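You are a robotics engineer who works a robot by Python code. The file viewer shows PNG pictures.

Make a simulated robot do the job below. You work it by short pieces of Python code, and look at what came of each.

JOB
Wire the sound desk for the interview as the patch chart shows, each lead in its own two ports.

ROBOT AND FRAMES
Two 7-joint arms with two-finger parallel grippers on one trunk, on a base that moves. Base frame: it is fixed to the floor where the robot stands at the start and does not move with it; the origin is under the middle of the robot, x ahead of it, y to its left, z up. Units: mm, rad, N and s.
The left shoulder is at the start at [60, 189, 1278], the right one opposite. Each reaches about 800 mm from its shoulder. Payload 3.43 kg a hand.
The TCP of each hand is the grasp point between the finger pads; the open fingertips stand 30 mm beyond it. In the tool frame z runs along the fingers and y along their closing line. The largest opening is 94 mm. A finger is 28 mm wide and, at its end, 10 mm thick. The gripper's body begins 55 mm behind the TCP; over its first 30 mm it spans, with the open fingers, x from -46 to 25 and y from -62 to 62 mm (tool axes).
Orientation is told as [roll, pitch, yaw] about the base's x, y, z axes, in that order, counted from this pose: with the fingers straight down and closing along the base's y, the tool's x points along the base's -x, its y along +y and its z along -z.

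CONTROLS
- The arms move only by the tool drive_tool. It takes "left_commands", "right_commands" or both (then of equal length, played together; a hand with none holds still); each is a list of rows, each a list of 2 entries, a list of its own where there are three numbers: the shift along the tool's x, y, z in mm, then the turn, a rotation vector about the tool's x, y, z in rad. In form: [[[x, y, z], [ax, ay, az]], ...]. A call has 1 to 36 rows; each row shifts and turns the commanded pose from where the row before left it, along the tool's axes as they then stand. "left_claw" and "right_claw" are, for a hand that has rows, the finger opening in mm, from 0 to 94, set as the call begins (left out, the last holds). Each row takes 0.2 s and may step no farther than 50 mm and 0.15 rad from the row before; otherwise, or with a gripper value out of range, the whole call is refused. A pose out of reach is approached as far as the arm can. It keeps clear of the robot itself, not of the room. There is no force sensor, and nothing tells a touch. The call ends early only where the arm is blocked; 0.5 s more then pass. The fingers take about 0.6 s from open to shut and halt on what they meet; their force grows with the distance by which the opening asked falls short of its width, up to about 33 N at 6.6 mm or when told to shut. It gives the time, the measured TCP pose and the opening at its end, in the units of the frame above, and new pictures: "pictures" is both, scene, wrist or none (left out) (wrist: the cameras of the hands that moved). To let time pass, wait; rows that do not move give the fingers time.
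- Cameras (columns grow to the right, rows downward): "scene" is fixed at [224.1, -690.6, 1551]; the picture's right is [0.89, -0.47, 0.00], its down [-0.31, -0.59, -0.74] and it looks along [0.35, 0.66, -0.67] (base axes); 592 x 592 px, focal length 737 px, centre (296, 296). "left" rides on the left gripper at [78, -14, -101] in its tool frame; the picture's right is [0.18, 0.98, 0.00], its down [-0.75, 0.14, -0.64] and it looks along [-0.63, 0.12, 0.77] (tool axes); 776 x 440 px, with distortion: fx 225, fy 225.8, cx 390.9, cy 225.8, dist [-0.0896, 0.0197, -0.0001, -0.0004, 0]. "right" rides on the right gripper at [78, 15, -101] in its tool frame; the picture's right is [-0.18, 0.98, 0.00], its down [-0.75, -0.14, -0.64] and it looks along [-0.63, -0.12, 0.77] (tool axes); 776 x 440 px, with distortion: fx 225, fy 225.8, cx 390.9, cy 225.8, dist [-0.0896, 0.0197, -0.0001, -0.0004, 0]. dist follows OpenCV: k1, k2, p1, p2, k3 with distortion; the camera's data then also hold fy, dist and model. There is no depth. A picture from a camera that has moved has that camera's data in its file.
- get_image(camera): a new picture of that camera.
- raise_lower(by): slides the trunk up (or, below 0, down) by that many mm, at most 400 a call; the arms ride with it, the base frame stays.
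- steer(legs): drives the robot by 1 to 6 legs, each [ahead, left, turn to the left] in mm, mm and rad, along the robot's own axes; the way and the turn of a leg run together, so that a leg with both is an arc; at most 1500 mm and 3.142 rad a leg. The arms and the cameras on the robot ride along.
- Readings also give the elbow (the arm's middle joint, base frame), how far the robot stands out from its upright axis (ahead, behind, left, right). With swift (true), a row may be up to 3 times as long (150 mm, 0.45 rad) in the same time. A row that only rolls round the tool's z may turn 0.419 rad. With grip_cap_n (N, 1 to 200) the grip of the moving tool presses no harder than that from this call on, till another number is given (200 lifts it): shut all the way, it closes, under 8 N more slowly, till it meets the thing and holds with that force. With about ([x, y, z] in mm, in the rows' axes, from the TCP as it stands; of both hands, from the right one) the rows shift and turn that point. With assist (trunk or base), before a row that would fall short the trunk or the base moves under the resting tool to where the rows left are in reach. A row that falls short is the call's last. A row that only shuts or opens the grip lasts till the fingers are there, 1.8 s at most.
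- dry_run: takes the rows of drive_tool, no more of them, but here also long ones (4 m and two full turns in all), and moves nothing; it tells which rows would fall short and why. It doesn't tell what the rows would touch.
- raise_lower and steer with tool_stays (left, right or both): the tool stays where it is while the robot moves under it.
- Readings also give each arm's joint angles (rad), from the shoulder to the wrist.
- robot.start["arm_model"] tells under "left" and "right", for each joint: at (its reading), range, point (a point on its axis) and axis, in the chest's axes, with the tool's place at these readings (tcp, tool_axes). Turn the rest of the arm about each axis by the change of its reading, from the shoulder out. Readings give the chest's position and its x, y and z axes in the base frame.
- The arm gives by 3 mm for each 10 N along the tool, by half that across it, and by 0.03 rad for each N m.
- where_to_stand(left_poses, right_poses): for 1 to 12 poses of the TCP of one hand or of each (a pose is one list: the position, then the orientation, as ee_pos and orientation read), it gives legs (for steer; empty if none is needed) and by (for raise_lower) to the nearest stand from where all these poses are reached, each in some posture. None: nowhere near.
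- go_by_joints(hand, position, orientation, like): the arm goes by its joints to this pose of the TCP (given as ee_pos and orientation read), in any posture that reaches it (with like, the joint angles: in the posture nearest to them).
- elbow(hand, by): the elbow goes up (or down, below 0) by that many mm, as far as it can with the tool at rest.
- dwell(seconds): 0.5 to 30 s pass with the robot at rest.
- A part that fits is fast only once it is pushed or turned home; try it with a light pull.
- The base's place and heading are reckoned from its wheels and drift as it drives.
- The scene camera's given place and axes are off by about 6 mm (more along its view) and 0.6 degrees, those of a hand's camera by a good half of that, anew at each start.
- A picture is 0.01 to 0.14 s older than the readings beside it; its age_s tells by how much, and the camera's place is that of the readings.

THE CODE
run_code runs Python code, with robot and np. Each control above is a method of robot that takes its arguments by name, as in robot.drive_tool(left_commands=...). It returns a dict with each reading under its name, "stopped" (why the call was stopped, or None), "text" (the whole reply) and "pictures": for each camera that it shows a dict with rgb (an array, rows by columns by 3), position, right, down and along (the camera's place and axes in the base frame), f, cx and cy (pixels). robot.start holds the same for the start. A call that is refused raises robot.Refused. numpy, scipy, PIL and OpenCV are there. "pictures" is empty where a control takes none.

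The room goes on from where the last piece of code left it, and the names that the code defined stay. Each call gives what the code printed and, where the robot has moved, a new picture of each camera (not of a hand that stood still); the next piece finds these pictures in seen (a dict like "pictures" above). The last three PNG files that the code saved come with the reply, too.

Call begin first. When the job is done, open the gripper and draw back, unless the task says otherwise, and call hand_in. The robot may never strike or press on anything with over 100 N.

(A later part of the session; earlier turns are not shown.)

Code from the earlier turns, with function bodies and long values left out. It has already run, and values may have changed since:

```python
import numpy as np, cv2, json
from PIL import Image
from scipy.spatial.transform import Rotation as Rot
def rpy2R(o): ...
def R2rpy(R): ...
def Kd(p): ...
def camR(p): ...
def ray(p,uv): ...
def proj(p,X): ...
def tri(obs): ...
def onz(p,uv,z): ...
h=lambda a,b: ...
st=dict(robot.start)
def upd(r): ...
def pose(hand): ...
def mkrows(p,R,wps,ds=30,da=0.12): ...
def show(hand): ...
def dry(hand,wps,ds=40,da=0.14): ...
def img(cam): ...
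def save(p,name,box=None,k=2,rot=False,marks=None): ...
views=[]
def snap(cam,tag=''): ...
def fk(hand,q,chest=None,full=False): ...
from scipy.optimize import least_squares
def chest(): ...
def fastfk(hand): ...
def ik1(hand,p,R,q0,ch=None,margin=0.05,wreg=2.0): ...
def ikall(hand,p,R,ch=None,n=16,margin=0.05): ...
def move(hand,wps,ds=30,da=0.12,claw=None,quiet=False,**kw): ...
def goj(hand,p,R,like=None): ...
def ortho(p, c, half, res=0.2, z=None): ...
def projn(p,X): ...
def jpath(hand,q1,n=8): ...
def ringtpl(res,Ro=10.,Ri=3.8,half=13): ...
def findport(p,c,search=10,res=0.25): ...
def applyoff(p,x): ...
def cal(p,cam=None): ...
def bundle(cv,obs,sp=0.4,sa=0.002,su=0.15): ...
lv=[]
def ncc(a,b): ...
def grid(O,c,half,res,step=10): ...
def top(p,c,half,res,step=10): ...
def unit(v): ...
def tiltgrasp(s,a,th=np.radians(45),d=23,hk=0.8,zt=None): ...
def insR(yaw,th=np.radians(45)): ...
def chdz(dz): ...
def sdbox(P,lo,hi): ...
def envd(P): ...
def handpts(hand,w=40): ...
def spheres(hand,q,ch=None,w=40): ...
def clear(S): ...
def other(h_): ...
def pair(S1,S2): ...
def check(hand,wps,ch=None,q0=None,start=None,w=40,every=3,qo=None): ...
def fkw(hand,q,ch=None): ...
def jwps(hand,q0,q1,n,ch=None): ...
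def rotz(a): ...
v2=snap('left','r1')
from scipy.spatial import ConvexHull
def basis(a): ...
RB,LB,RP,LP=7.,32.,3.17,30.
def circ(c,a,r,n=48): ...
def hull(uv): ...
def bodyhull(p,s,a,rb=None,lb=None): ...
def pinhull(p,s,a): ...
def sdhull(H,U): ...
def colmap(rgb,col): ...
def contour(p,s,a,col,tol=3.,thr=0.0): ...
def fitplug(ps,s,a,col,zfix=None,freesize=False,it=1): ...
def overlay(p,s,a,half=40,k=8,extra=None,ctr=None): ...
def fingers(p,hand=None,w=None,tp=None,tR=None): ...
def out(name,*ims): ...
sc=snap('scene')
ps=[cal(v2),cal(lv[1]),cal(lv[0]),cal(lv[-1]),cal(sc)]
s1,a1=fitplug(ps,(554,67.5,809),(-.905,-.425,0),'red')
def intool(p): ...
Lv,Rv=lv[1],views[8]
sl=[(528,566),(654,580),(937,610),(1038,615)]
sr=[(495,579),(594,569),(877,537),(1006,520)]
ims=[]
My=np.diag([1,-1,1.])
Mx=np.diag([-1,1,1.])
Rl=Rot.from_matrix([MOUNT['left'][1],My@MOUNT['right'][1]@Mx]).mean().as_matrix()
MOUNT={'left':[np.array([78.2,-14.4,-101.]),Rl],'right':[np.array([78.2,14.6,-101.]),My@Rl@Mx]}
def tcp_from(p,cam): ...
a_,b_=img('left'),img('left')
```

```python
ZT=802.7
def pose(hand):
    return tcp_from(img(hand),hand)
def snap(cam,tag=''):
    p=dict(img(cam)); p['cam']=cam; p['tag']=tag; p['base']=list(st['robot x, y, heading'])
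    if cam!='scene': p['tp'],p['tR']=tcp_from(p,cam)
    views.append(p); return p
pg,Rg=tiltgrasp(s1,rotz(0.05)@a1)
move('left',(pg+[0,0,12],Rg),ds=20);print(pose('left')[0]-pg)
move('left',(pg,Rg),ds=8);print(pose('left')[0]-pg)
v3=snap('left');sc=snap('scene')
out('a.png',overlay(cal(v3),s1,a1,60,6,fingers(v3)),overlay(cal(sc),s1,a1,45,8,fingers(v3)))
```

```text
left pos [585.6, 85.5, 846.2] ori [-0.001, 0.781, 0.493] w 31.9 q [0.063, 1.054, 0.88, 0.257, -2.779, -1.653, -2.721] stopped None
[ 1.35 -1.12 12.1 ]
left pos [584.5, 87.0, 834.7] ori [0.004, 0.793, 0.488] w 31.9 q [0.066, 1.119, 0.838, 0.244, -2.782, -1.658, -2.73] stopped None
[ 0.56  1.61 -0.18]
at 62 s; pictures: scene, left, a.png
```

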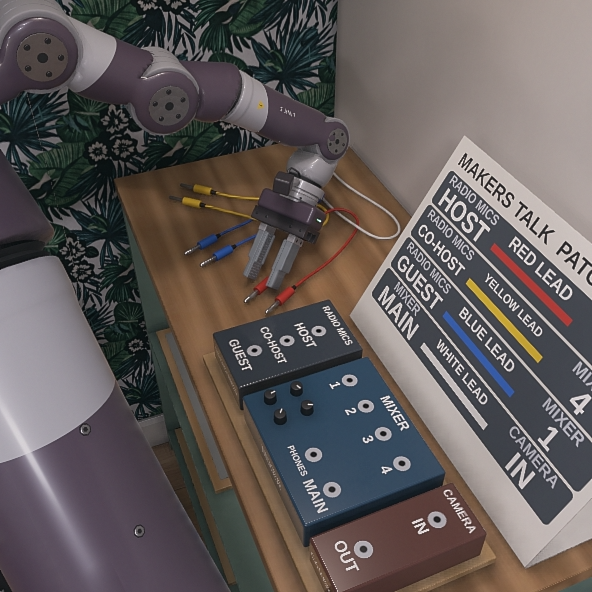

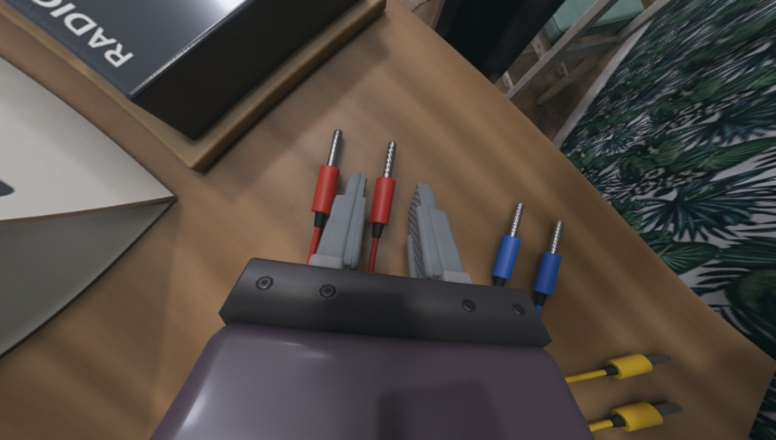

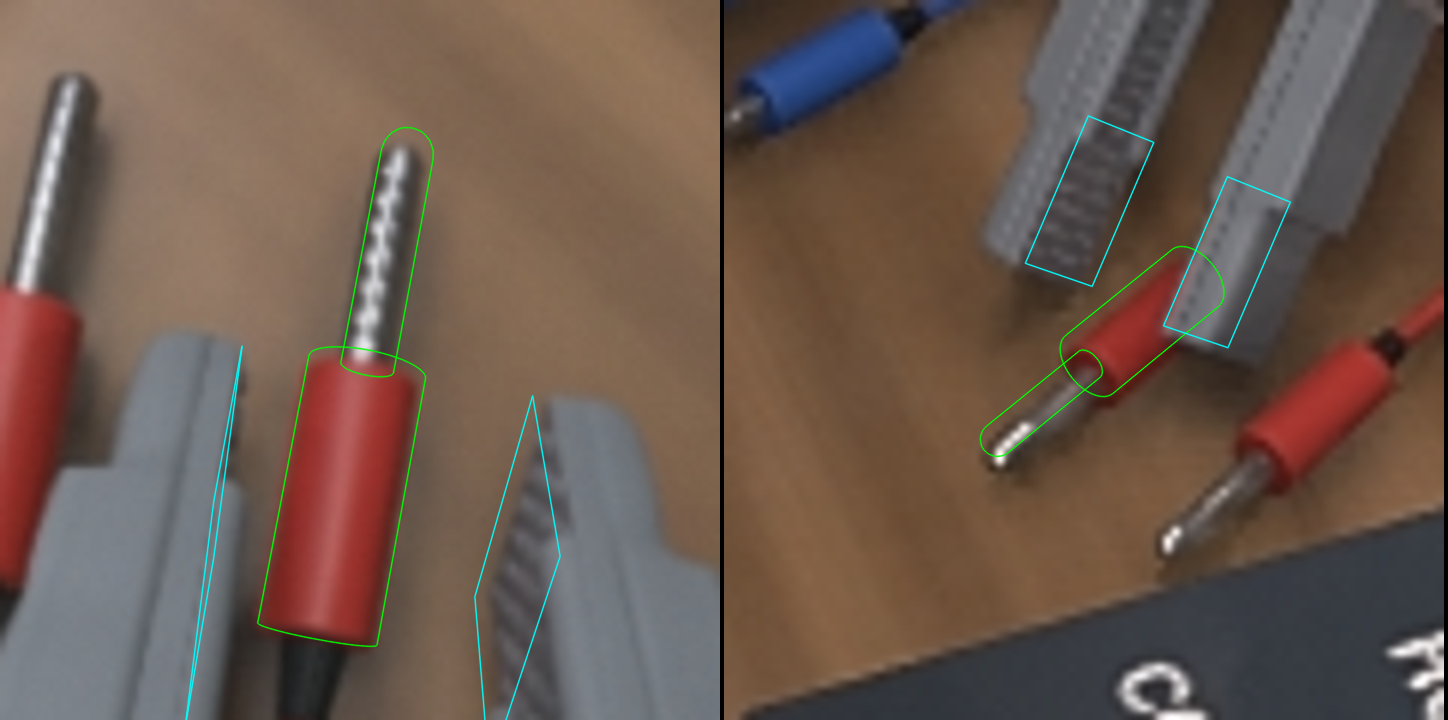

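```python
def meas(hand):
    p1,R1=tcp_from(img(hand),hand);p2,R2=np.array(st[hand+'_ee_pos'],float),rpy2R(st[hand+'_orientation'])
    return (p1+p2)/2,Rot.from_matrix([R1,R2]).mean().as_matrix()
CMD={}
def sync(hand): CMD[hand]=meas(hand)
def pose(hand): return CMD[hand][0].copy(),CMD[hand][1].copy()
sync('left');sync('right')
def move(hand,wps,ds=30,da=0.12,claw=None,quiet=False,**kw):
    if isinstance(wps,tuple): wps=[wps]
    rows=mkrows(*pose(hand),wps,ds,da);bad=False
    for i in range(0,len(rows),36):
        a={hand+'_commands':rows[i:i+36]}
        if claw is not None: a[hand+'_claw']=claw
        r=upd(robot.drive_tool(**a,**kw))
        if r['stopped'] or 'short' in r['text']: print('!!',r['text']);bad=True;break
    CMD[hand]=(np.array(wps[-1][0],float),wps[-1][1])
    p,R=meas(hand);e=p-wps[-1][0];ea=Rot.from_matrix(R@wps[-1][1].T).as_rotvec()
    ok=not bad and np.linalg.norm(e)<6 and np.linalg.norm(ea)<0.04
    if not ok: print('OFF by',e,ea,r['text'][:200]);sync(hand)
    if not quiet: print(hand,'at',p.round(1),'err',e.round(1),(ea*1000).round(0),'w',st[hand+'_width'],'q',st[hand+'_joint angles'])
    return ok
def shift(hand,d,**kw):
    p,R=pose(hand);return move(hand,(p+np.array(d,float),R),**kw)
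def grip(hand,w,n=1,**kw):
    r=upd(robot.drive_tool(**{hand+'_commands':[[[0,0,0],[0,0,0]]]*n,hand+'_claw':w},**kw));print(hand,'width',st[hand+'_width'],r['stopped'])
def goj(hand,p,R,like=None):
    kw={} if like is None else {'like':[float(x) for x in like]}
    r=upd(robot.go_by_joints(hand=hand,position=[float(x) for x in p],orientation=[float(x) for x in R2rpy(R)],**kw));show(hand);sync(hand);return r
def trunk(by,**kw):
    r=upd(robot.raise_lower(by=by,**kw));sync('left');sync('right');print('chest',st['chest position'],r['stopped'])
def vo(p0,p1,z,maskfn):
    g0,g1=[cv2.cvtColor(p['rgb'],cv2.COLOR_RGB2GRAY) for p in(p0,p1)]
    f=cv2.goodFeaturesToTrack(g0,200,0.02,5,mask=maskfn);f1,s_,e=cv2.calcOpticalFlowPyrLK(g0,g1,f,None,winSize=(15,15),maxLevel=2)
    k=s_.ravel()>0;f,f1=f[k,0],f1[k,0];X=np.array([onz(p0,u,z) for u in f])
    def res(x):
        q=dict(p0);q['position']=p0['position']+x[:3];Rn=cv2.Rodrigues(x[3:]/1000)[0]@camR(p0);q['right'],q['down'],q['along']=Rn.T
        return np.r_[(projn(q,X)-f1).ravel()/.1,x[3:]/3]
    o=least_squares(res,np.zeros(6),loss='cauchy');return o.x,len(f)
mk=np.zeros((440,776),np.uint8);mk[120:215,305:335]=255;mk[130:235,372:402]=255;mk[195:270,485:575]=255;mk[345:435,595:690]=255;mk[100:215,130:260]=255
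ref=cal(v3)
for i in range(4):
    shift('left',[0,0,-1],quiet=True);p=snap('left');x,n=vo(ref,cal(p),808,mk)
    fk_=x[:3]+np.cross(x[3:]/1000,v3['tp']+v3['tR']@[-14,0,30]-ref['position'])
    print(i+1,'cam',x,'corner',fk_,n)
    if fk_[2]>-(i+1)+0.6: break
```

```text
1 cam [-0.04 -0.54 -0.69  0.39  0.13  0.69] corner [-0.06 -0.49 -0.68] 48
2 cam [-0.16 -0.56 -1.8  -0.05 -1.02  0.14] corner [ 0.01 -0.57 -1.83] 48
3 cam [-0.12 -0.56 -2.81 -0.2  -0.38  0.24] corner [-0.06 -0.6  -2.82] 48
4 cam [-0.05 -0.19 -3.48  0.15  0.15  0.68] corner [-0.08 -0.19 -3.47] 48
at 64 s; pictures: scene, left
```

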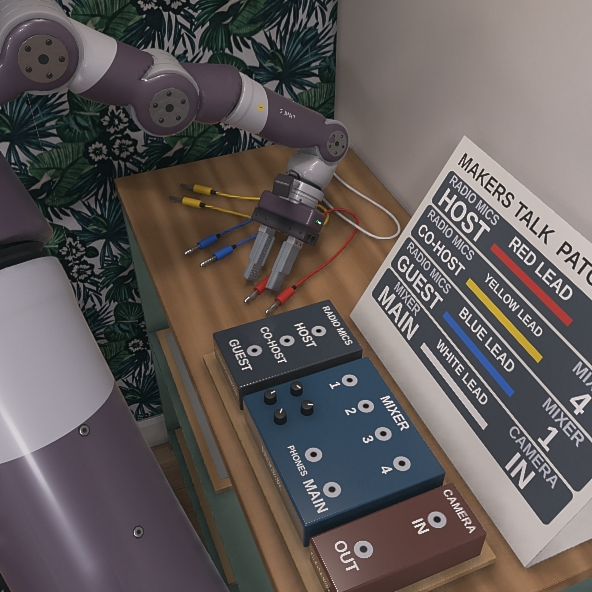

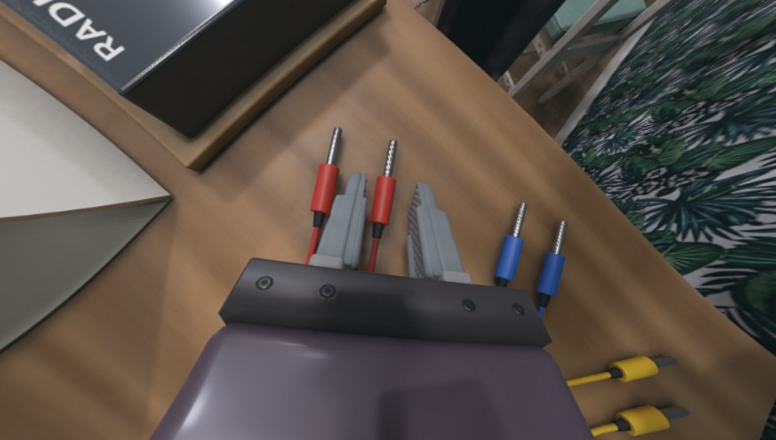

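```python
for i in range(4,7):
    shift('left',[0,0,-1],quiet=True);p=snap('left');x,n=vo(ref,cal(p),808,mk)
    fk_=x[:3]+np.cross(x[3:]/1000,v3['tp']+v3['tR']@[-14,0,30]-ref['position'])
    P,R=pose('left');print(i+1,'cam',x,'corner',fk_,n,'Kcmd',P+R@[-14,0,30],'Kmeas',meas('left')[0]+R@[-14,0,30])
    if fk_[2]>-(i+1)+0.9: break
```

```text
5 cam [-0.37  0.04 -3.39 -0.88 -1.27  0.33] corner [-0.17 -0.12 -3.43] 48 Kcmd [575.04  81.57 798.54] Kmeas [575.61  81.03 799.72]
at 65 s; pictures: scene
```

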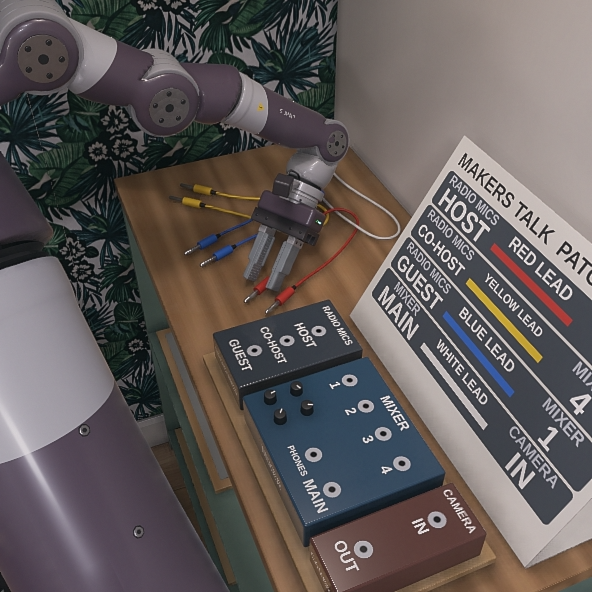

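```python
ZT=800.
shift('left',[0,0,2.4])
p=snap('left');s2,a2=fitplug([cal(p)],s1-[0,0,2.7],[a1[0],a1[1],0],'red',zfix=807)
def toT(p,s,a): return p['tR'].T@(s-p['tp']),p['tR'].T@a
sT,aT=toT(p,s2,a2);print('in tool',sT,aT,'K behind shoulder',(sT-[-14,0,30])@aT)
d=(sT-[-14,0,30])@aT-23.;P,R=pose('left');cy=(sT-23*aT)[1]-0.8
shift('left',unit([a2[0],a2[1],0])*d+R[:,1]*cy)
grip('left',0)
p=snap('left');sc=snap('scene');s3,a3=fitplug([cal(p)],s2,a2,'red',zfix=807);print(toT(p,s3,a3))
out('a.png',overlay(cal(p),s3,a3,60,6,fingers(p)),overlay(cal(sc),s3,a3,45,8,fingers(p)))
```

```text
left at [586.   86.  830.8] err [ 0.7 -0.9 -1.1] [-1. -1.  1.] w 31.6 q [0.065, 1.131, 0.829, 0.243, -2.782, -1.655, -2.73]
fit [555.98  68.2  807.  ] [-0.9  -0.43  0.  ] size [ 0.32 -0.  ] bias [-1.22] med 0.1
in tool [ 7.92 -1.46 40.91] [0.7  0.04 0.71] K behind shoulder 23.09307666424004
left at [586.   83.4 830.6] err [-0.7 -0.8 -1.3] [ 0. -2. -0.] w 31.7 q [0.059, 1.136, 0.822, 0.241, -2.779, -1.658, -2.724]
left width 12.6 None
fit [554.71  68.28 807.  ] [-0.89 -0.45  0.  ] size [-0. -0.] bias [-1.09] med 0.28
(array([ 8.08,  1.32, 41.31]), array([0.7 , 0.02, 0.71]))
at 67 s; pictures: scene, left, a.png
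```

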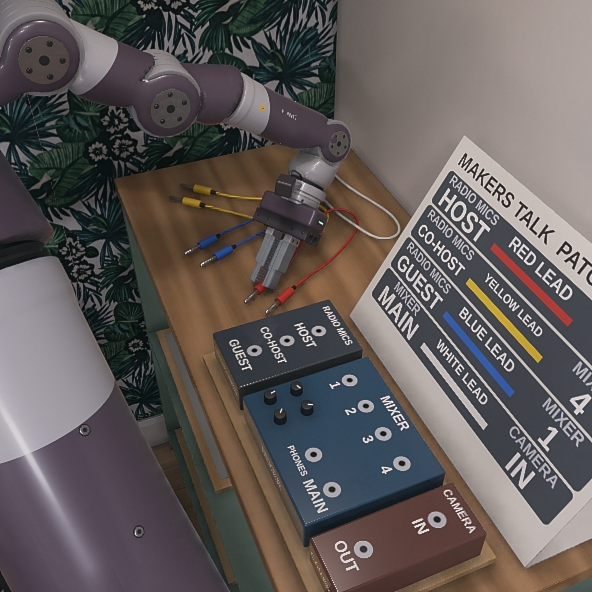

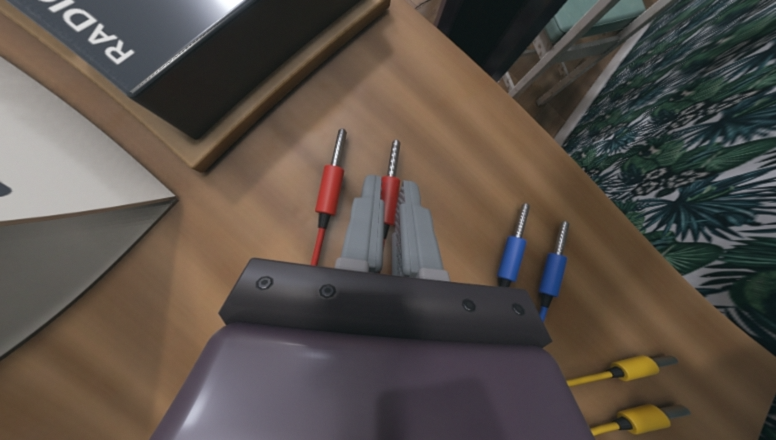

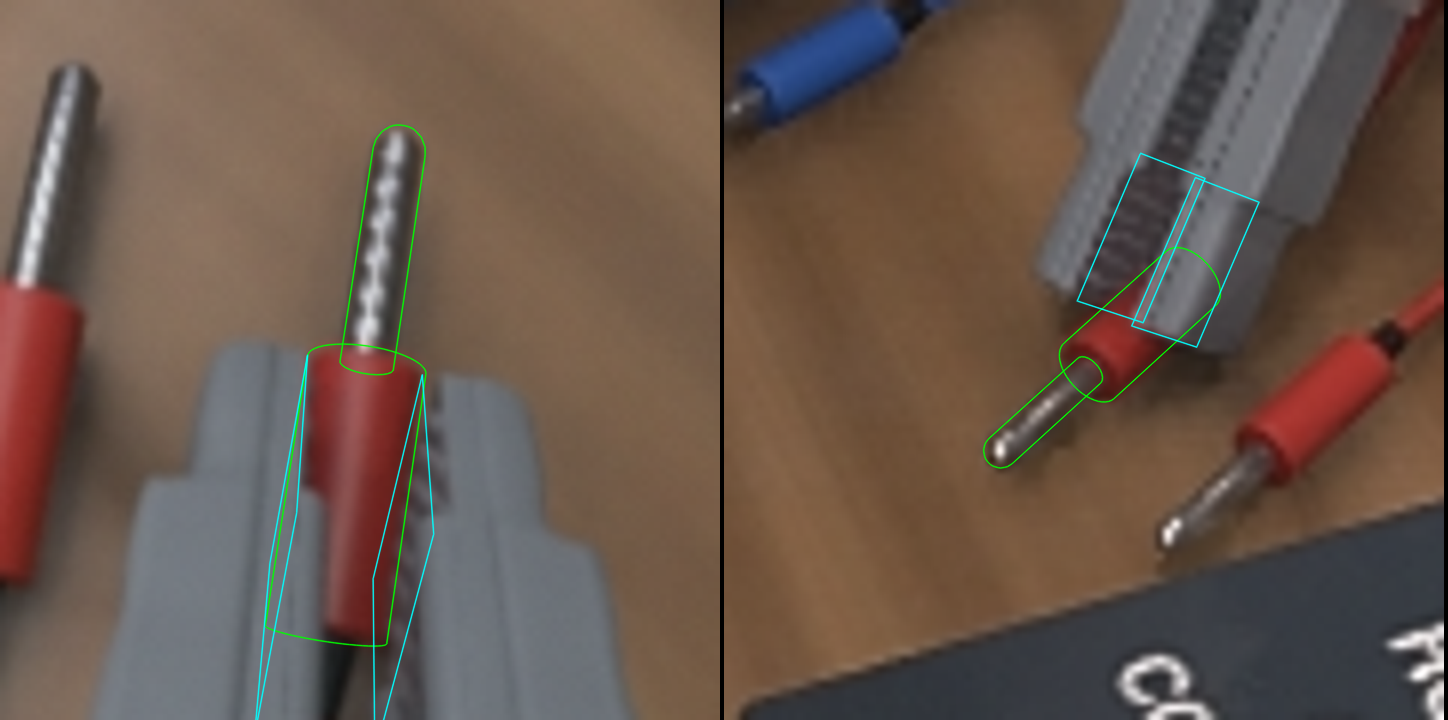

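```python
GR={'left':toT(p,s3,a3)}
shift('left',[5,3,50],ds=12)
def at(hand,s,R): return (np.array(s,float)-R@GR[hand][0],R)
wps=[at('left',[570,85,890],rpy2R([-0.15,0.55,0.4])),at('left',[585,90,900],rpy2R([-0.4,0.2,0.2])),at('left',[595,95,910],rpy2R([-0.45,-0.1,-0.05])),at('left',[600,100,910],rpy2R([-0.3,-0.45,-0.3])),at('left',[600,100,910],rpy2R([0,-0.785,-0.55]))]
check('left',wps,every=2,w=14);dry('left',wps,30,0.1)
p=snap('left');out('a.png',overlay(cal(p),p['tp']+p['tR']@GR['left'][0],p['tR']@GR['left'][1],60,6))
```

```text
left at [591.8  86.3 881.9] err [ 0.2 -0.8 -0.1] [ 2. -0. -0.] w 12.6 q [0.065, 0.99, 0.855, 0.293, -2.78, -1.716, -2.707]
1 [593.  96. 908.] [ 0.09  0.7   1.08  0.37 -2.79 -1.55 -2.79] 0.0 ('table', 75, 3) 322
3 [595. 102. 924.] [ 0.11  0.47  1.25  0.43 -2.78 -1.41 -2.89] 0.0 ('table', 90, 3) 315
5 [596. 105. 930.] [ 0.13  0.31  1.57  0.16 -2.75 -1.38 -2.98] 0.1 ('table', 95, 3) 312
7 [597. 108. 936.] [ 0.1   0.24  1.64  0.11 -2.75 -1.32 -2.98] 32.5 ('chart', 105, 0) 309
9 [599. 110. 942.] [ 0.04  0.15  1.64  0.19 -2.81 -1.22 -2.98] 70.9 ('chart', 91, 0) 306
11 [600. 112. 948.] [-0.04 -0.05  1.64  0.45 -2.84 -1.02 -2.98] 107.6 ('chart', 93, 0) 306
13 [598. 112. 949.] [-0.12 -0.26  1.64  0.8  -2.84 -0.73 -2.98] 131.5 ('box', 103, 6) 297
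15 [595. 113. 949.] [-0.19 -0.29  1.64  0.93 -2.84 -0.51 -2.98] 156.7 ('box', 82, 6) 288
17 [591. 113. 949.] [-0.39  0.65 -0.11  2.55 -2.84  0.54 -2.98] 166.9 ('box', 75, 6) 272
19 [585. 112. 947.] [-0.45  0.63  0.14  2.55 -2.84  0.93 -2.98] 160.7 ('box', 71, 6) 256
21 [579. 111. 945.] [-0.46  0.59  0.16  2.55 -2.84  0.94 -2.98] 160.4 ('box', 74, 6) 254
worst ('table', 64, 3) ikerr 167.9 other arm 254
22 left hand would fall short: row 8, 9, 10, 11, 12, 13, 14, 15, 16, 17, 21, 22 (row 8: joint 3, 7 at its end (1 is at the shoulder); short by 3.0 mm and 0.087 rad; another posture of the arm reaches the last pose; with assist the robot looks for a place from which the rows are in reach)
at 68 s; pictures: scene, left, a.png
```

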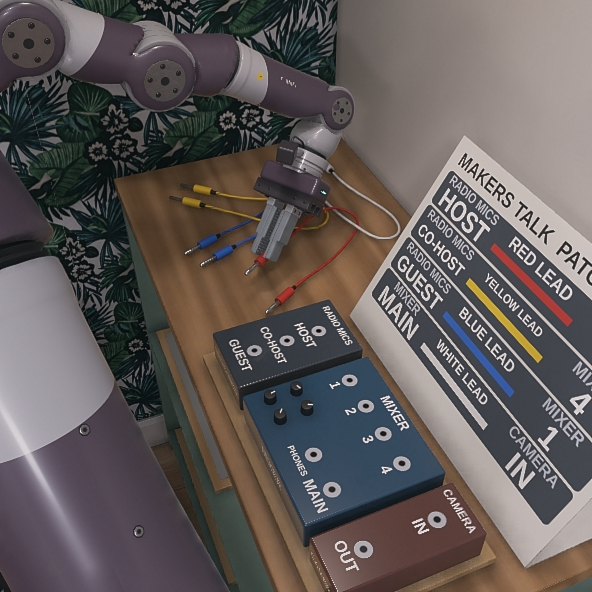

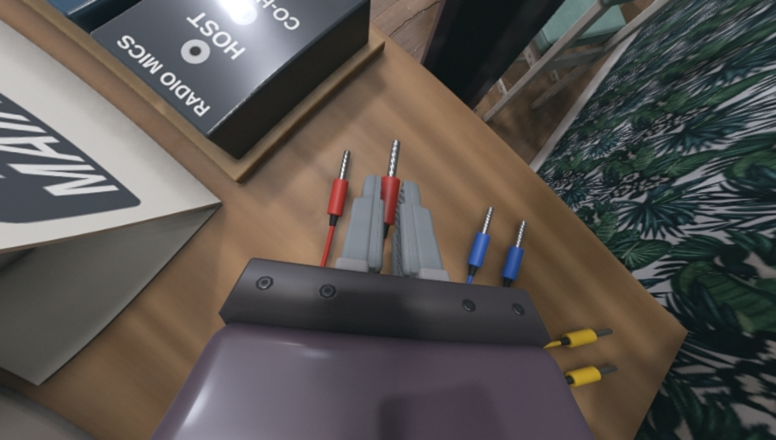

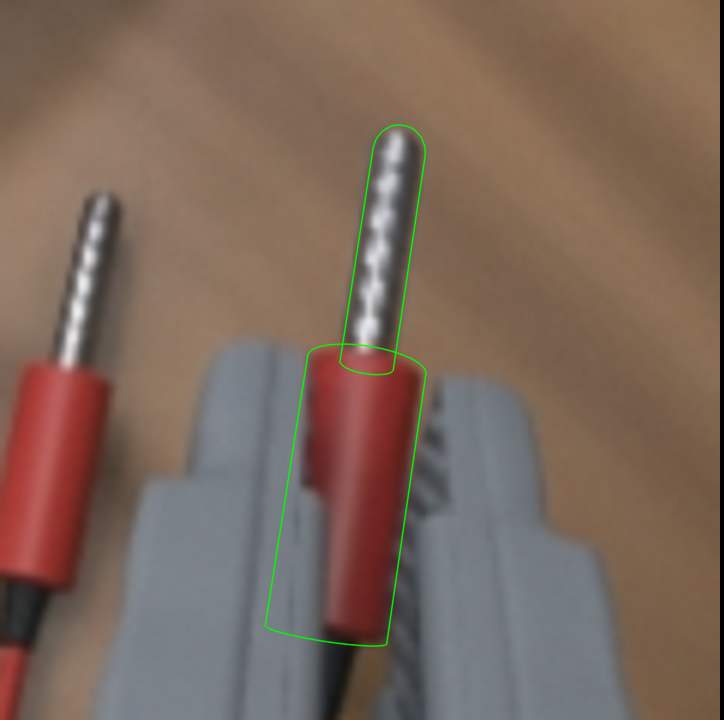

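```python
wps=[([640,90,940],rpy2R([0,0.785,1.1])),([700,100,980],rpy2R([0,0.785,1.7])),([750,110,1000],rpy2R([0,0.785,2.1]))]
check('left',wps,every=3,w=14);r=dry('left',wps,30,0.1)
if 'every row' in r['text']: move('left',wps,ds=20,da=0.08)
save(snap('scene'),'a.png',(150,60,450,340),4)
```

```text
2 [612.  88. 907.] [ 0.13  0.91  0.88  0.32 -2.66 -1.67 -2.55] 0.0 ('table', 77, 0) 335
5 [633.  90. 932.] [ 0.18  0.79  0.95  0.37 -2.54 -1.58 -2.38] 0.0 ('chart', 90, 6) 335
8 [657.  93. 951.] [ 0.22  0.69  1.    0.41 -2.44 -1.47 -2.23] 0.0 ('chart', 96, 6) 334
11 [683.  97. 969.] [ 0.24  0.6   1.05  0.45 -2.34 -1.33 -2.08] 0.0 ('chart', 105, 9) 331
14 [710. 102. 984.] [ 0.25  0.52  1.09  0.48 -2.27 -1.18 -1.92] 0.0 ('chart', 110, 9) 328
17 [740. 108. 996.] [ 0.24  0.47  1.1   0.5  -2.22 -1.02 -1.76] 0.0 ('back', 92, 18) 325
18 [ 750.  110. 1000.] [ 0.23  0.46  1.1   0.51 -2.21 -0.96 -1.7 ] 0.0 ('back', 81, 6) 324
worst ('table', 60, 0) ikerr 0.0 other arm 324
19 every row is in reach
left at [ 747.3  111.5 1000.3] err [-2.7  1.5  0.3] [ 2. -4. -0.] w 12.6 q [0.232, 0.442, 1.082, 0.562, -2.204, -0.944, -1.714]
at 73 s; pictures: scene, left, a.png
```

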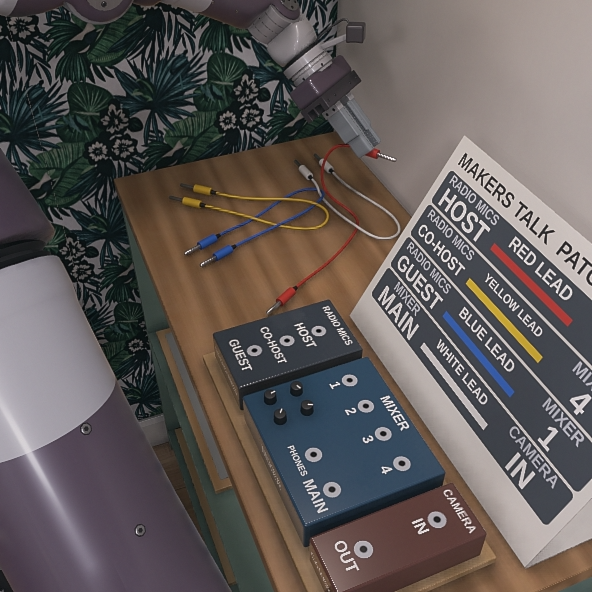

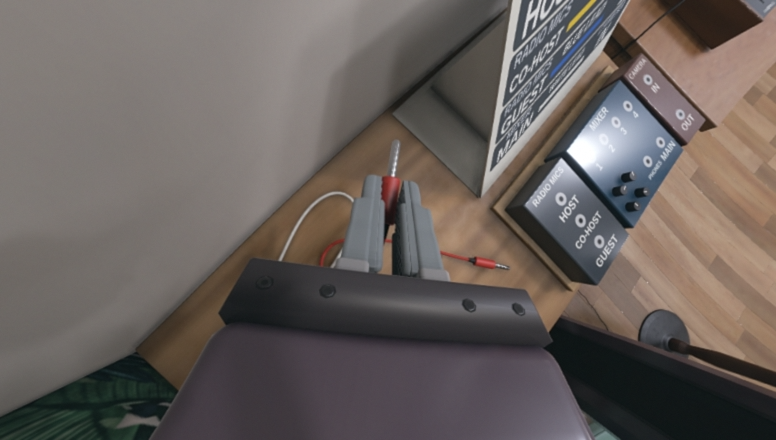

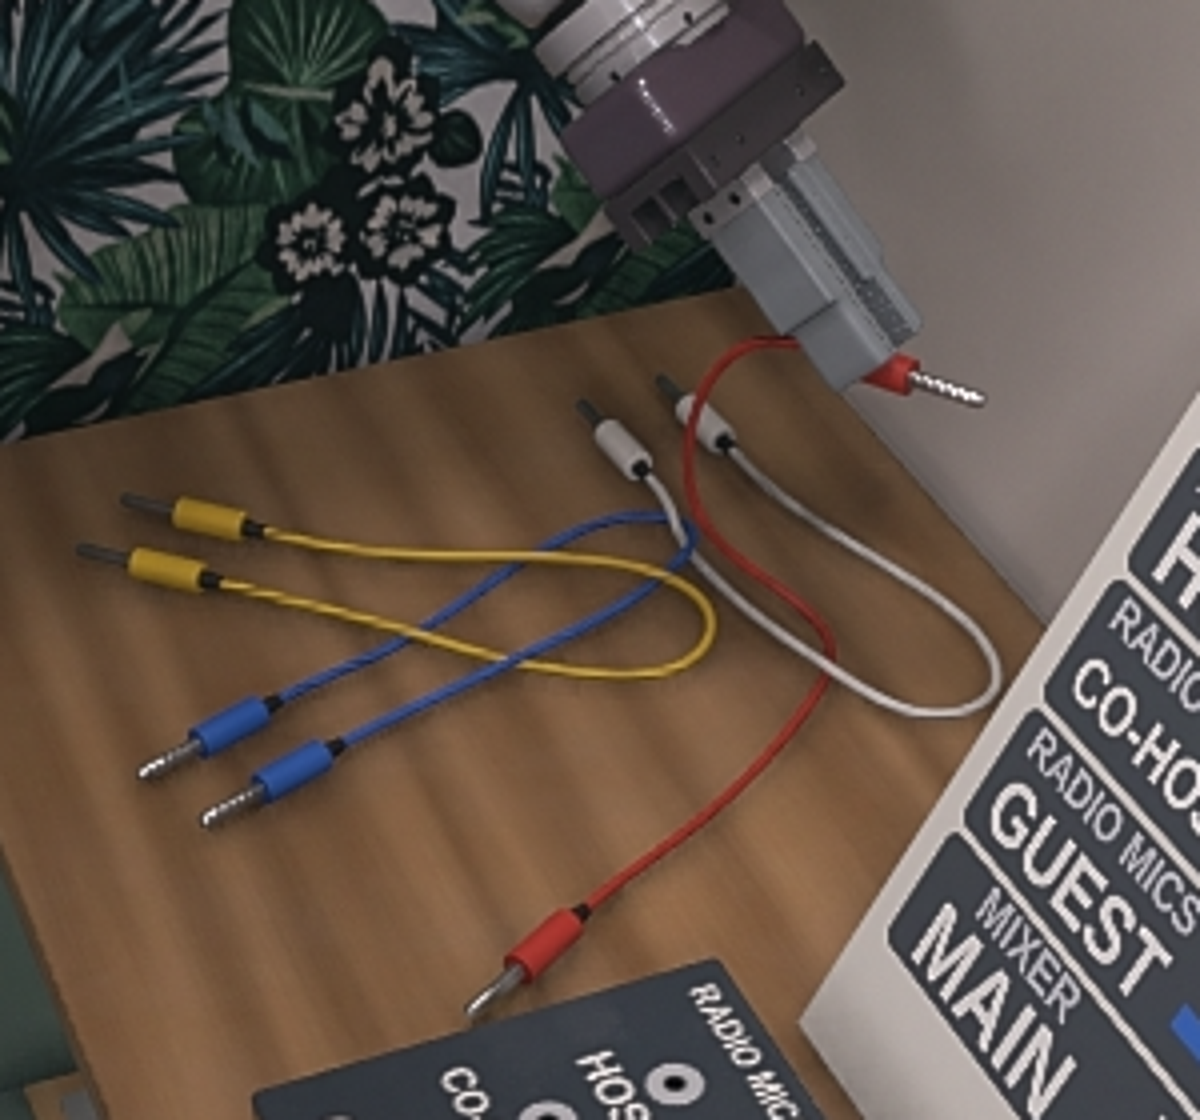

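```python
ims=[]
for by in(90,90):
    trunk(by);s_=snap('scene');ims.append(cv2.resize(s_['rgb'][0:340,200:450],None,fx=3,fy=3,interpolation=cv2.INTER_CUBIC))
out('a.png',*ims);show('left')
```

```text
chest [120.9, -11.9, 1220.7] None
chest [120.5, -12.9, 1312.2] None
left pos [750.0, 110.8, 1180.0] ori [-0.005, 0.786, 2.096] w 12.6 q [0.234, 0.442, 1.101, 0.531, -2.211, -0.953, -1.703] stopped None
at 77 s; pictures: scene, right, left, a.png
```

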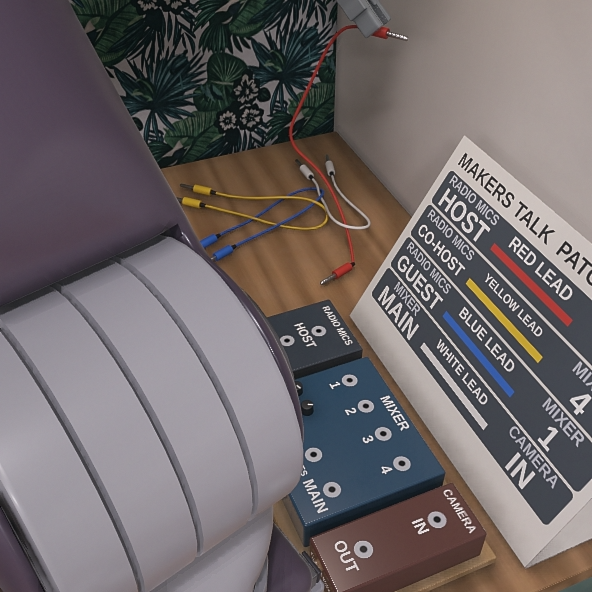

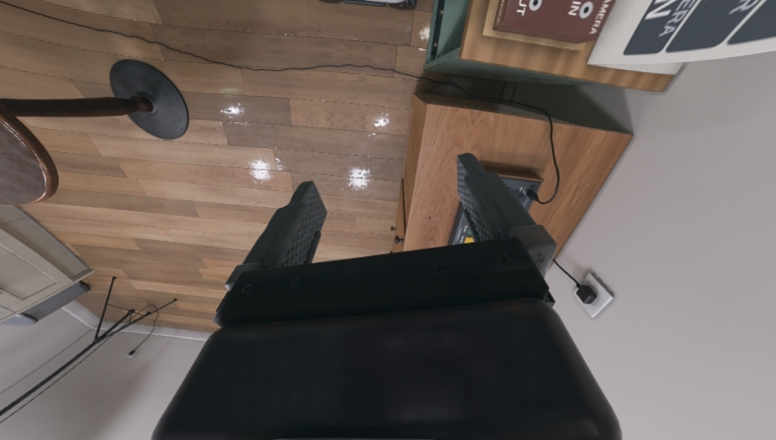

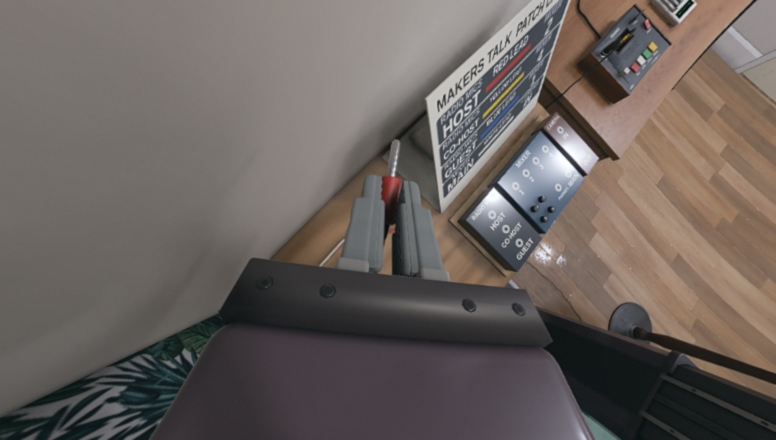

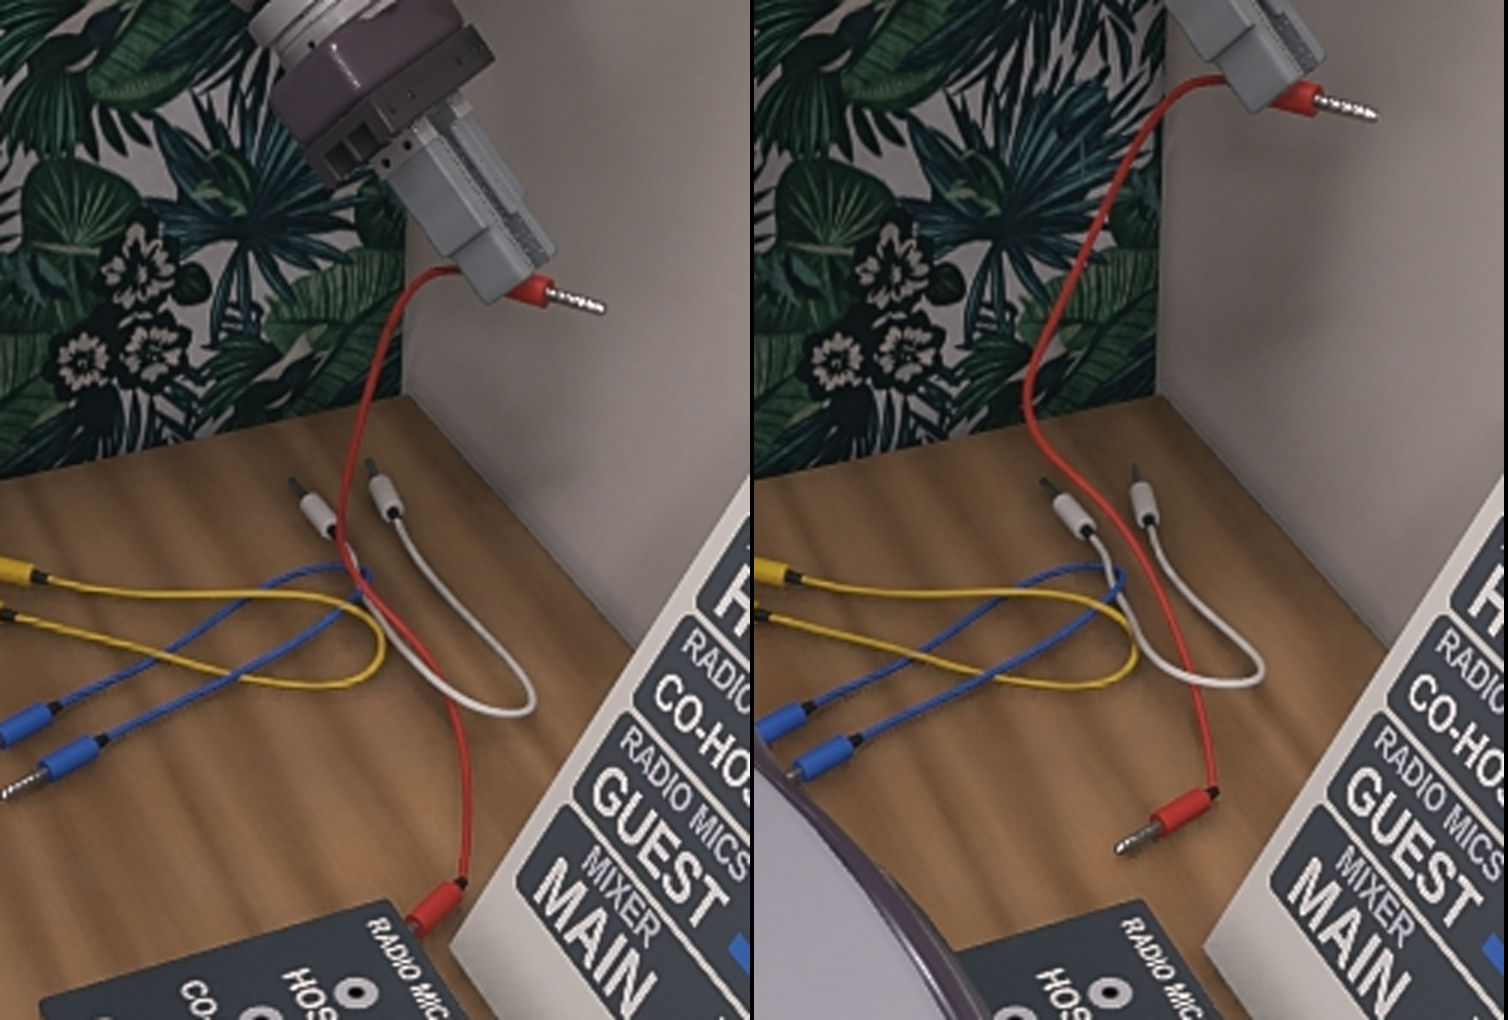

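```python
show('right')
wps=[([430,-450,1180],rpy2R([0,0.1,-0.7])),([540,-230,1130],rpy2R([0,0.0,0.0])),([560,-80,1080],rpy2R([0,0.0,0.7]))]
check('right',wps,every=4,w=94);r=dry('right',wps,30,0.1)
if 'every row' in r['text']: move('right',wps)
save(snap('right'),'a.png',rot=True)
```

```text
right pos [230.9, -562.5, 1216.4] ori [-0.001, 0.108, -1.395] w 94.1 q [1.285, 0.457, -0.04, 1.925, 0.002, 0.906, 0.012] stopped None
3 [ 310. -517. 1202.] [ 1.02  0.43 -0.01  2.01 -0.    0.82 -0.  ] 0.0 ('drawer', 311, 3) 311
7 [ 390. -472. 1187.] [ 0.76  0.47  0.01  1.99 -0.    0.78 -0.01] 0.0 ('drawer', 296, 0) 303
11 [ 450. -410. 1171.] [ 0.51  0.49  0.03  1.99  0.    0.71 -0.04] 0.0 ('box', 281, 3) 290
15 [ 490. -330. 1153.] [ 0.26  0.5   0.06  2.03  0.01  0.6  -0.05] 0.0 ('knob', 253, 9) 273
19 [ 530. -250. 1135.] [ 0.02  0.56  0.07  1.97  0.    0.55 -0.05] 0.0 ('chart', 225, 0) 256
23 [ 549. -166. 1109.] [-0.2   0.66  0.08  1.9  -0.    0.51 -0.19] 0.0 ('chart', 187, 0) 235
27 [ 560.  -80. 1080.] [-0.4   0.79  0.07  1.76 -0.    0.52 -0.39] 0.0 ('chart', 157, 0) 171
worst ('chart', 157, 0) ikerr 0.0 other arm 171
24 every row is in reach
right at [ 560.1  -78.2 1081. ] err [0.1 1.8 1. ] [-2.  1. -1.] w 94.1 q [-0.403, 0.735, 0.143, 1.737, -0.003, 0.525, -0.387]
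at 82 s; pictures: scene, right, a.png
```

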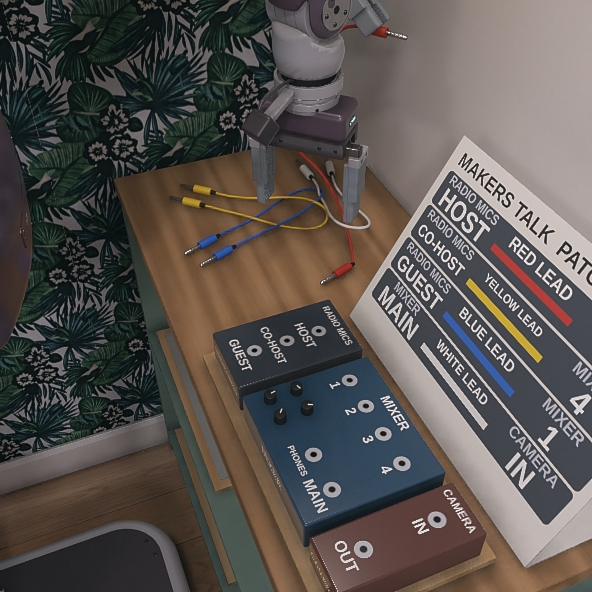

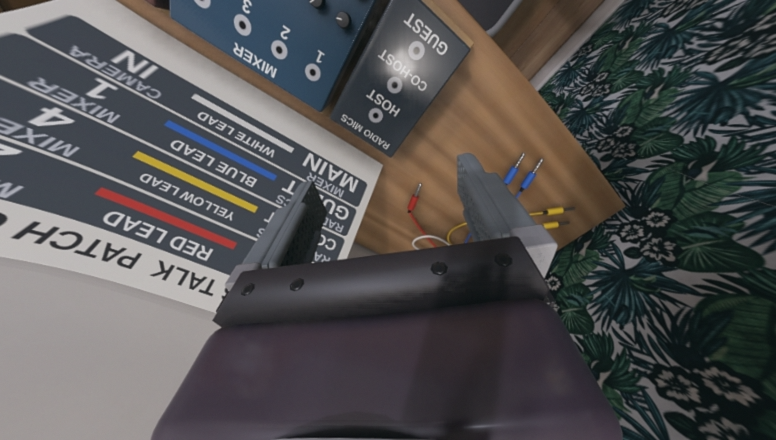

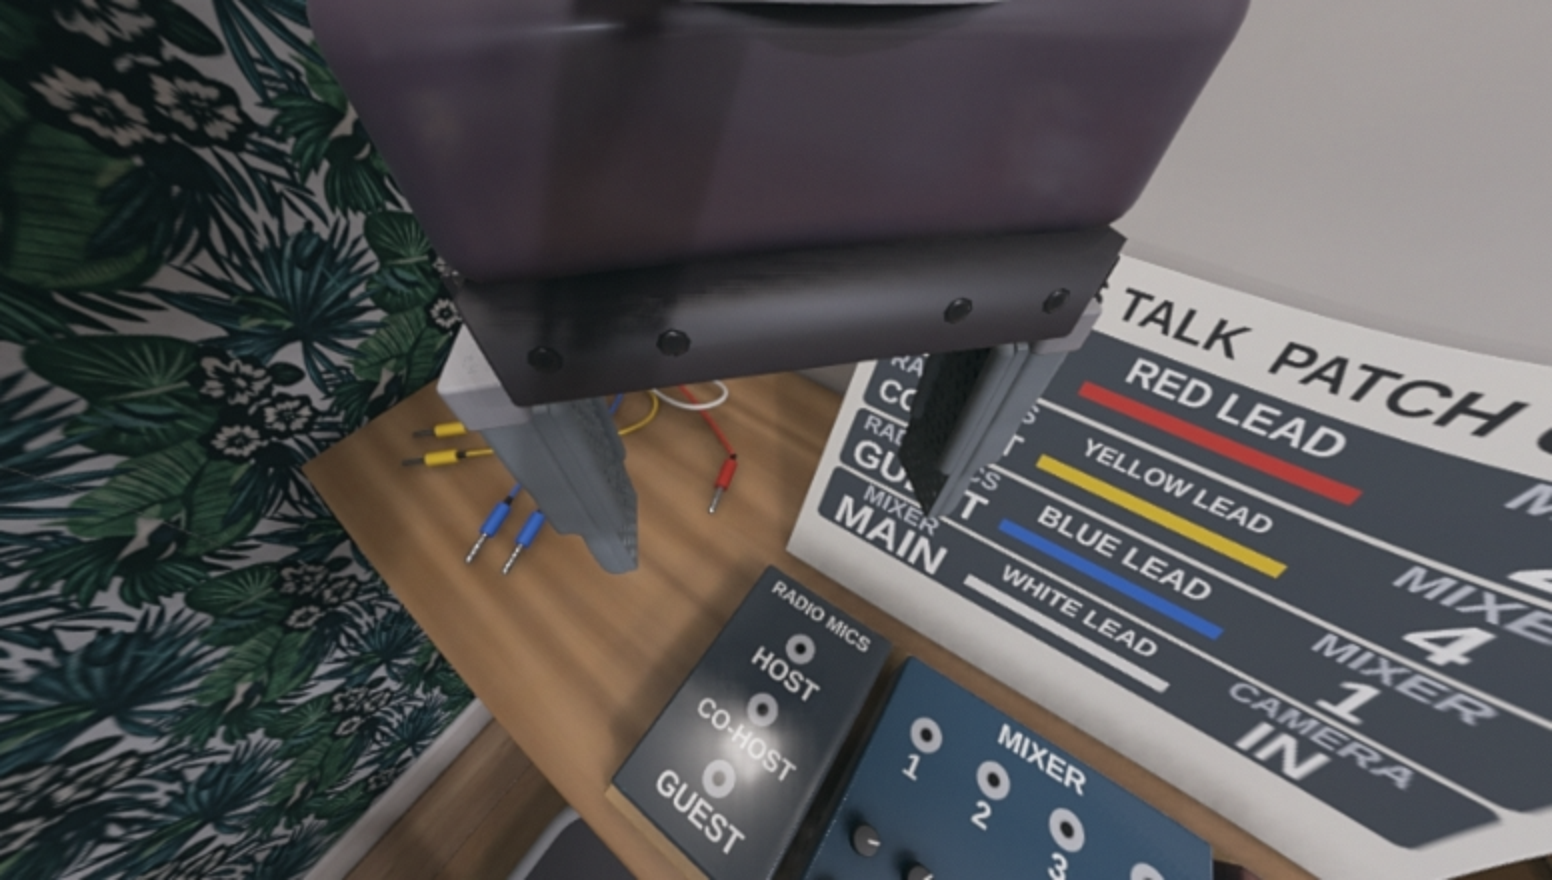

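```python
wp=([520,-140,990],insR(0.75))
check('right',wp,every=0,w=94);r=dry('right',wp)
if 'every row' in r['text']: move('right',wp)
ims=[]
def crop(p,box,k,rot=False):
    a=cv2.resize(p['rgb'][box[1]:box[3],box[0]:box[2]],None,fx=k,fy=k,interpolation=cv2.INTER_CUBIC);return a[::-1,::-1].copy() if rot else a
for i in range(2):
    shift('left',[0,5,50],ds=12);ims.append(crop(snap('scene'),(200,0,450,340),3))
out('a.png',*ims);save(snap('right'),'b.png',(200,0,600,290),3,rot=True)
```

```text
worst ('knob', 98, 6) ikerr 0.2 other arm 192
6 every row is in reach
right at [ 521.1 -138.   993.2] err [1.1 2.  3.2] [-1.  0. -2.] w 94.1 q [0.033, 0.106, 1.59, 1.26, 2.096, 0.677, -2.916]
left at [ 748.7  115.5 1229.6] err [-0.4 -0.8  0.7] [ 1. -1. -1.] w 12.6 q [0.239, 0.361, 0.96, 0.665, -2.258, -1.011, -1.625]
left at [ 746.9  119.7 1280.3] err [-2.2 -1.6  1.4] [-1. -2.  1.] w 12.6 q [0.25, 0.333, 0.871, 0.686, -2.3, -1.08, -1.548]
at 89 s; pictures: scene, right, left, a.png, b.png
```

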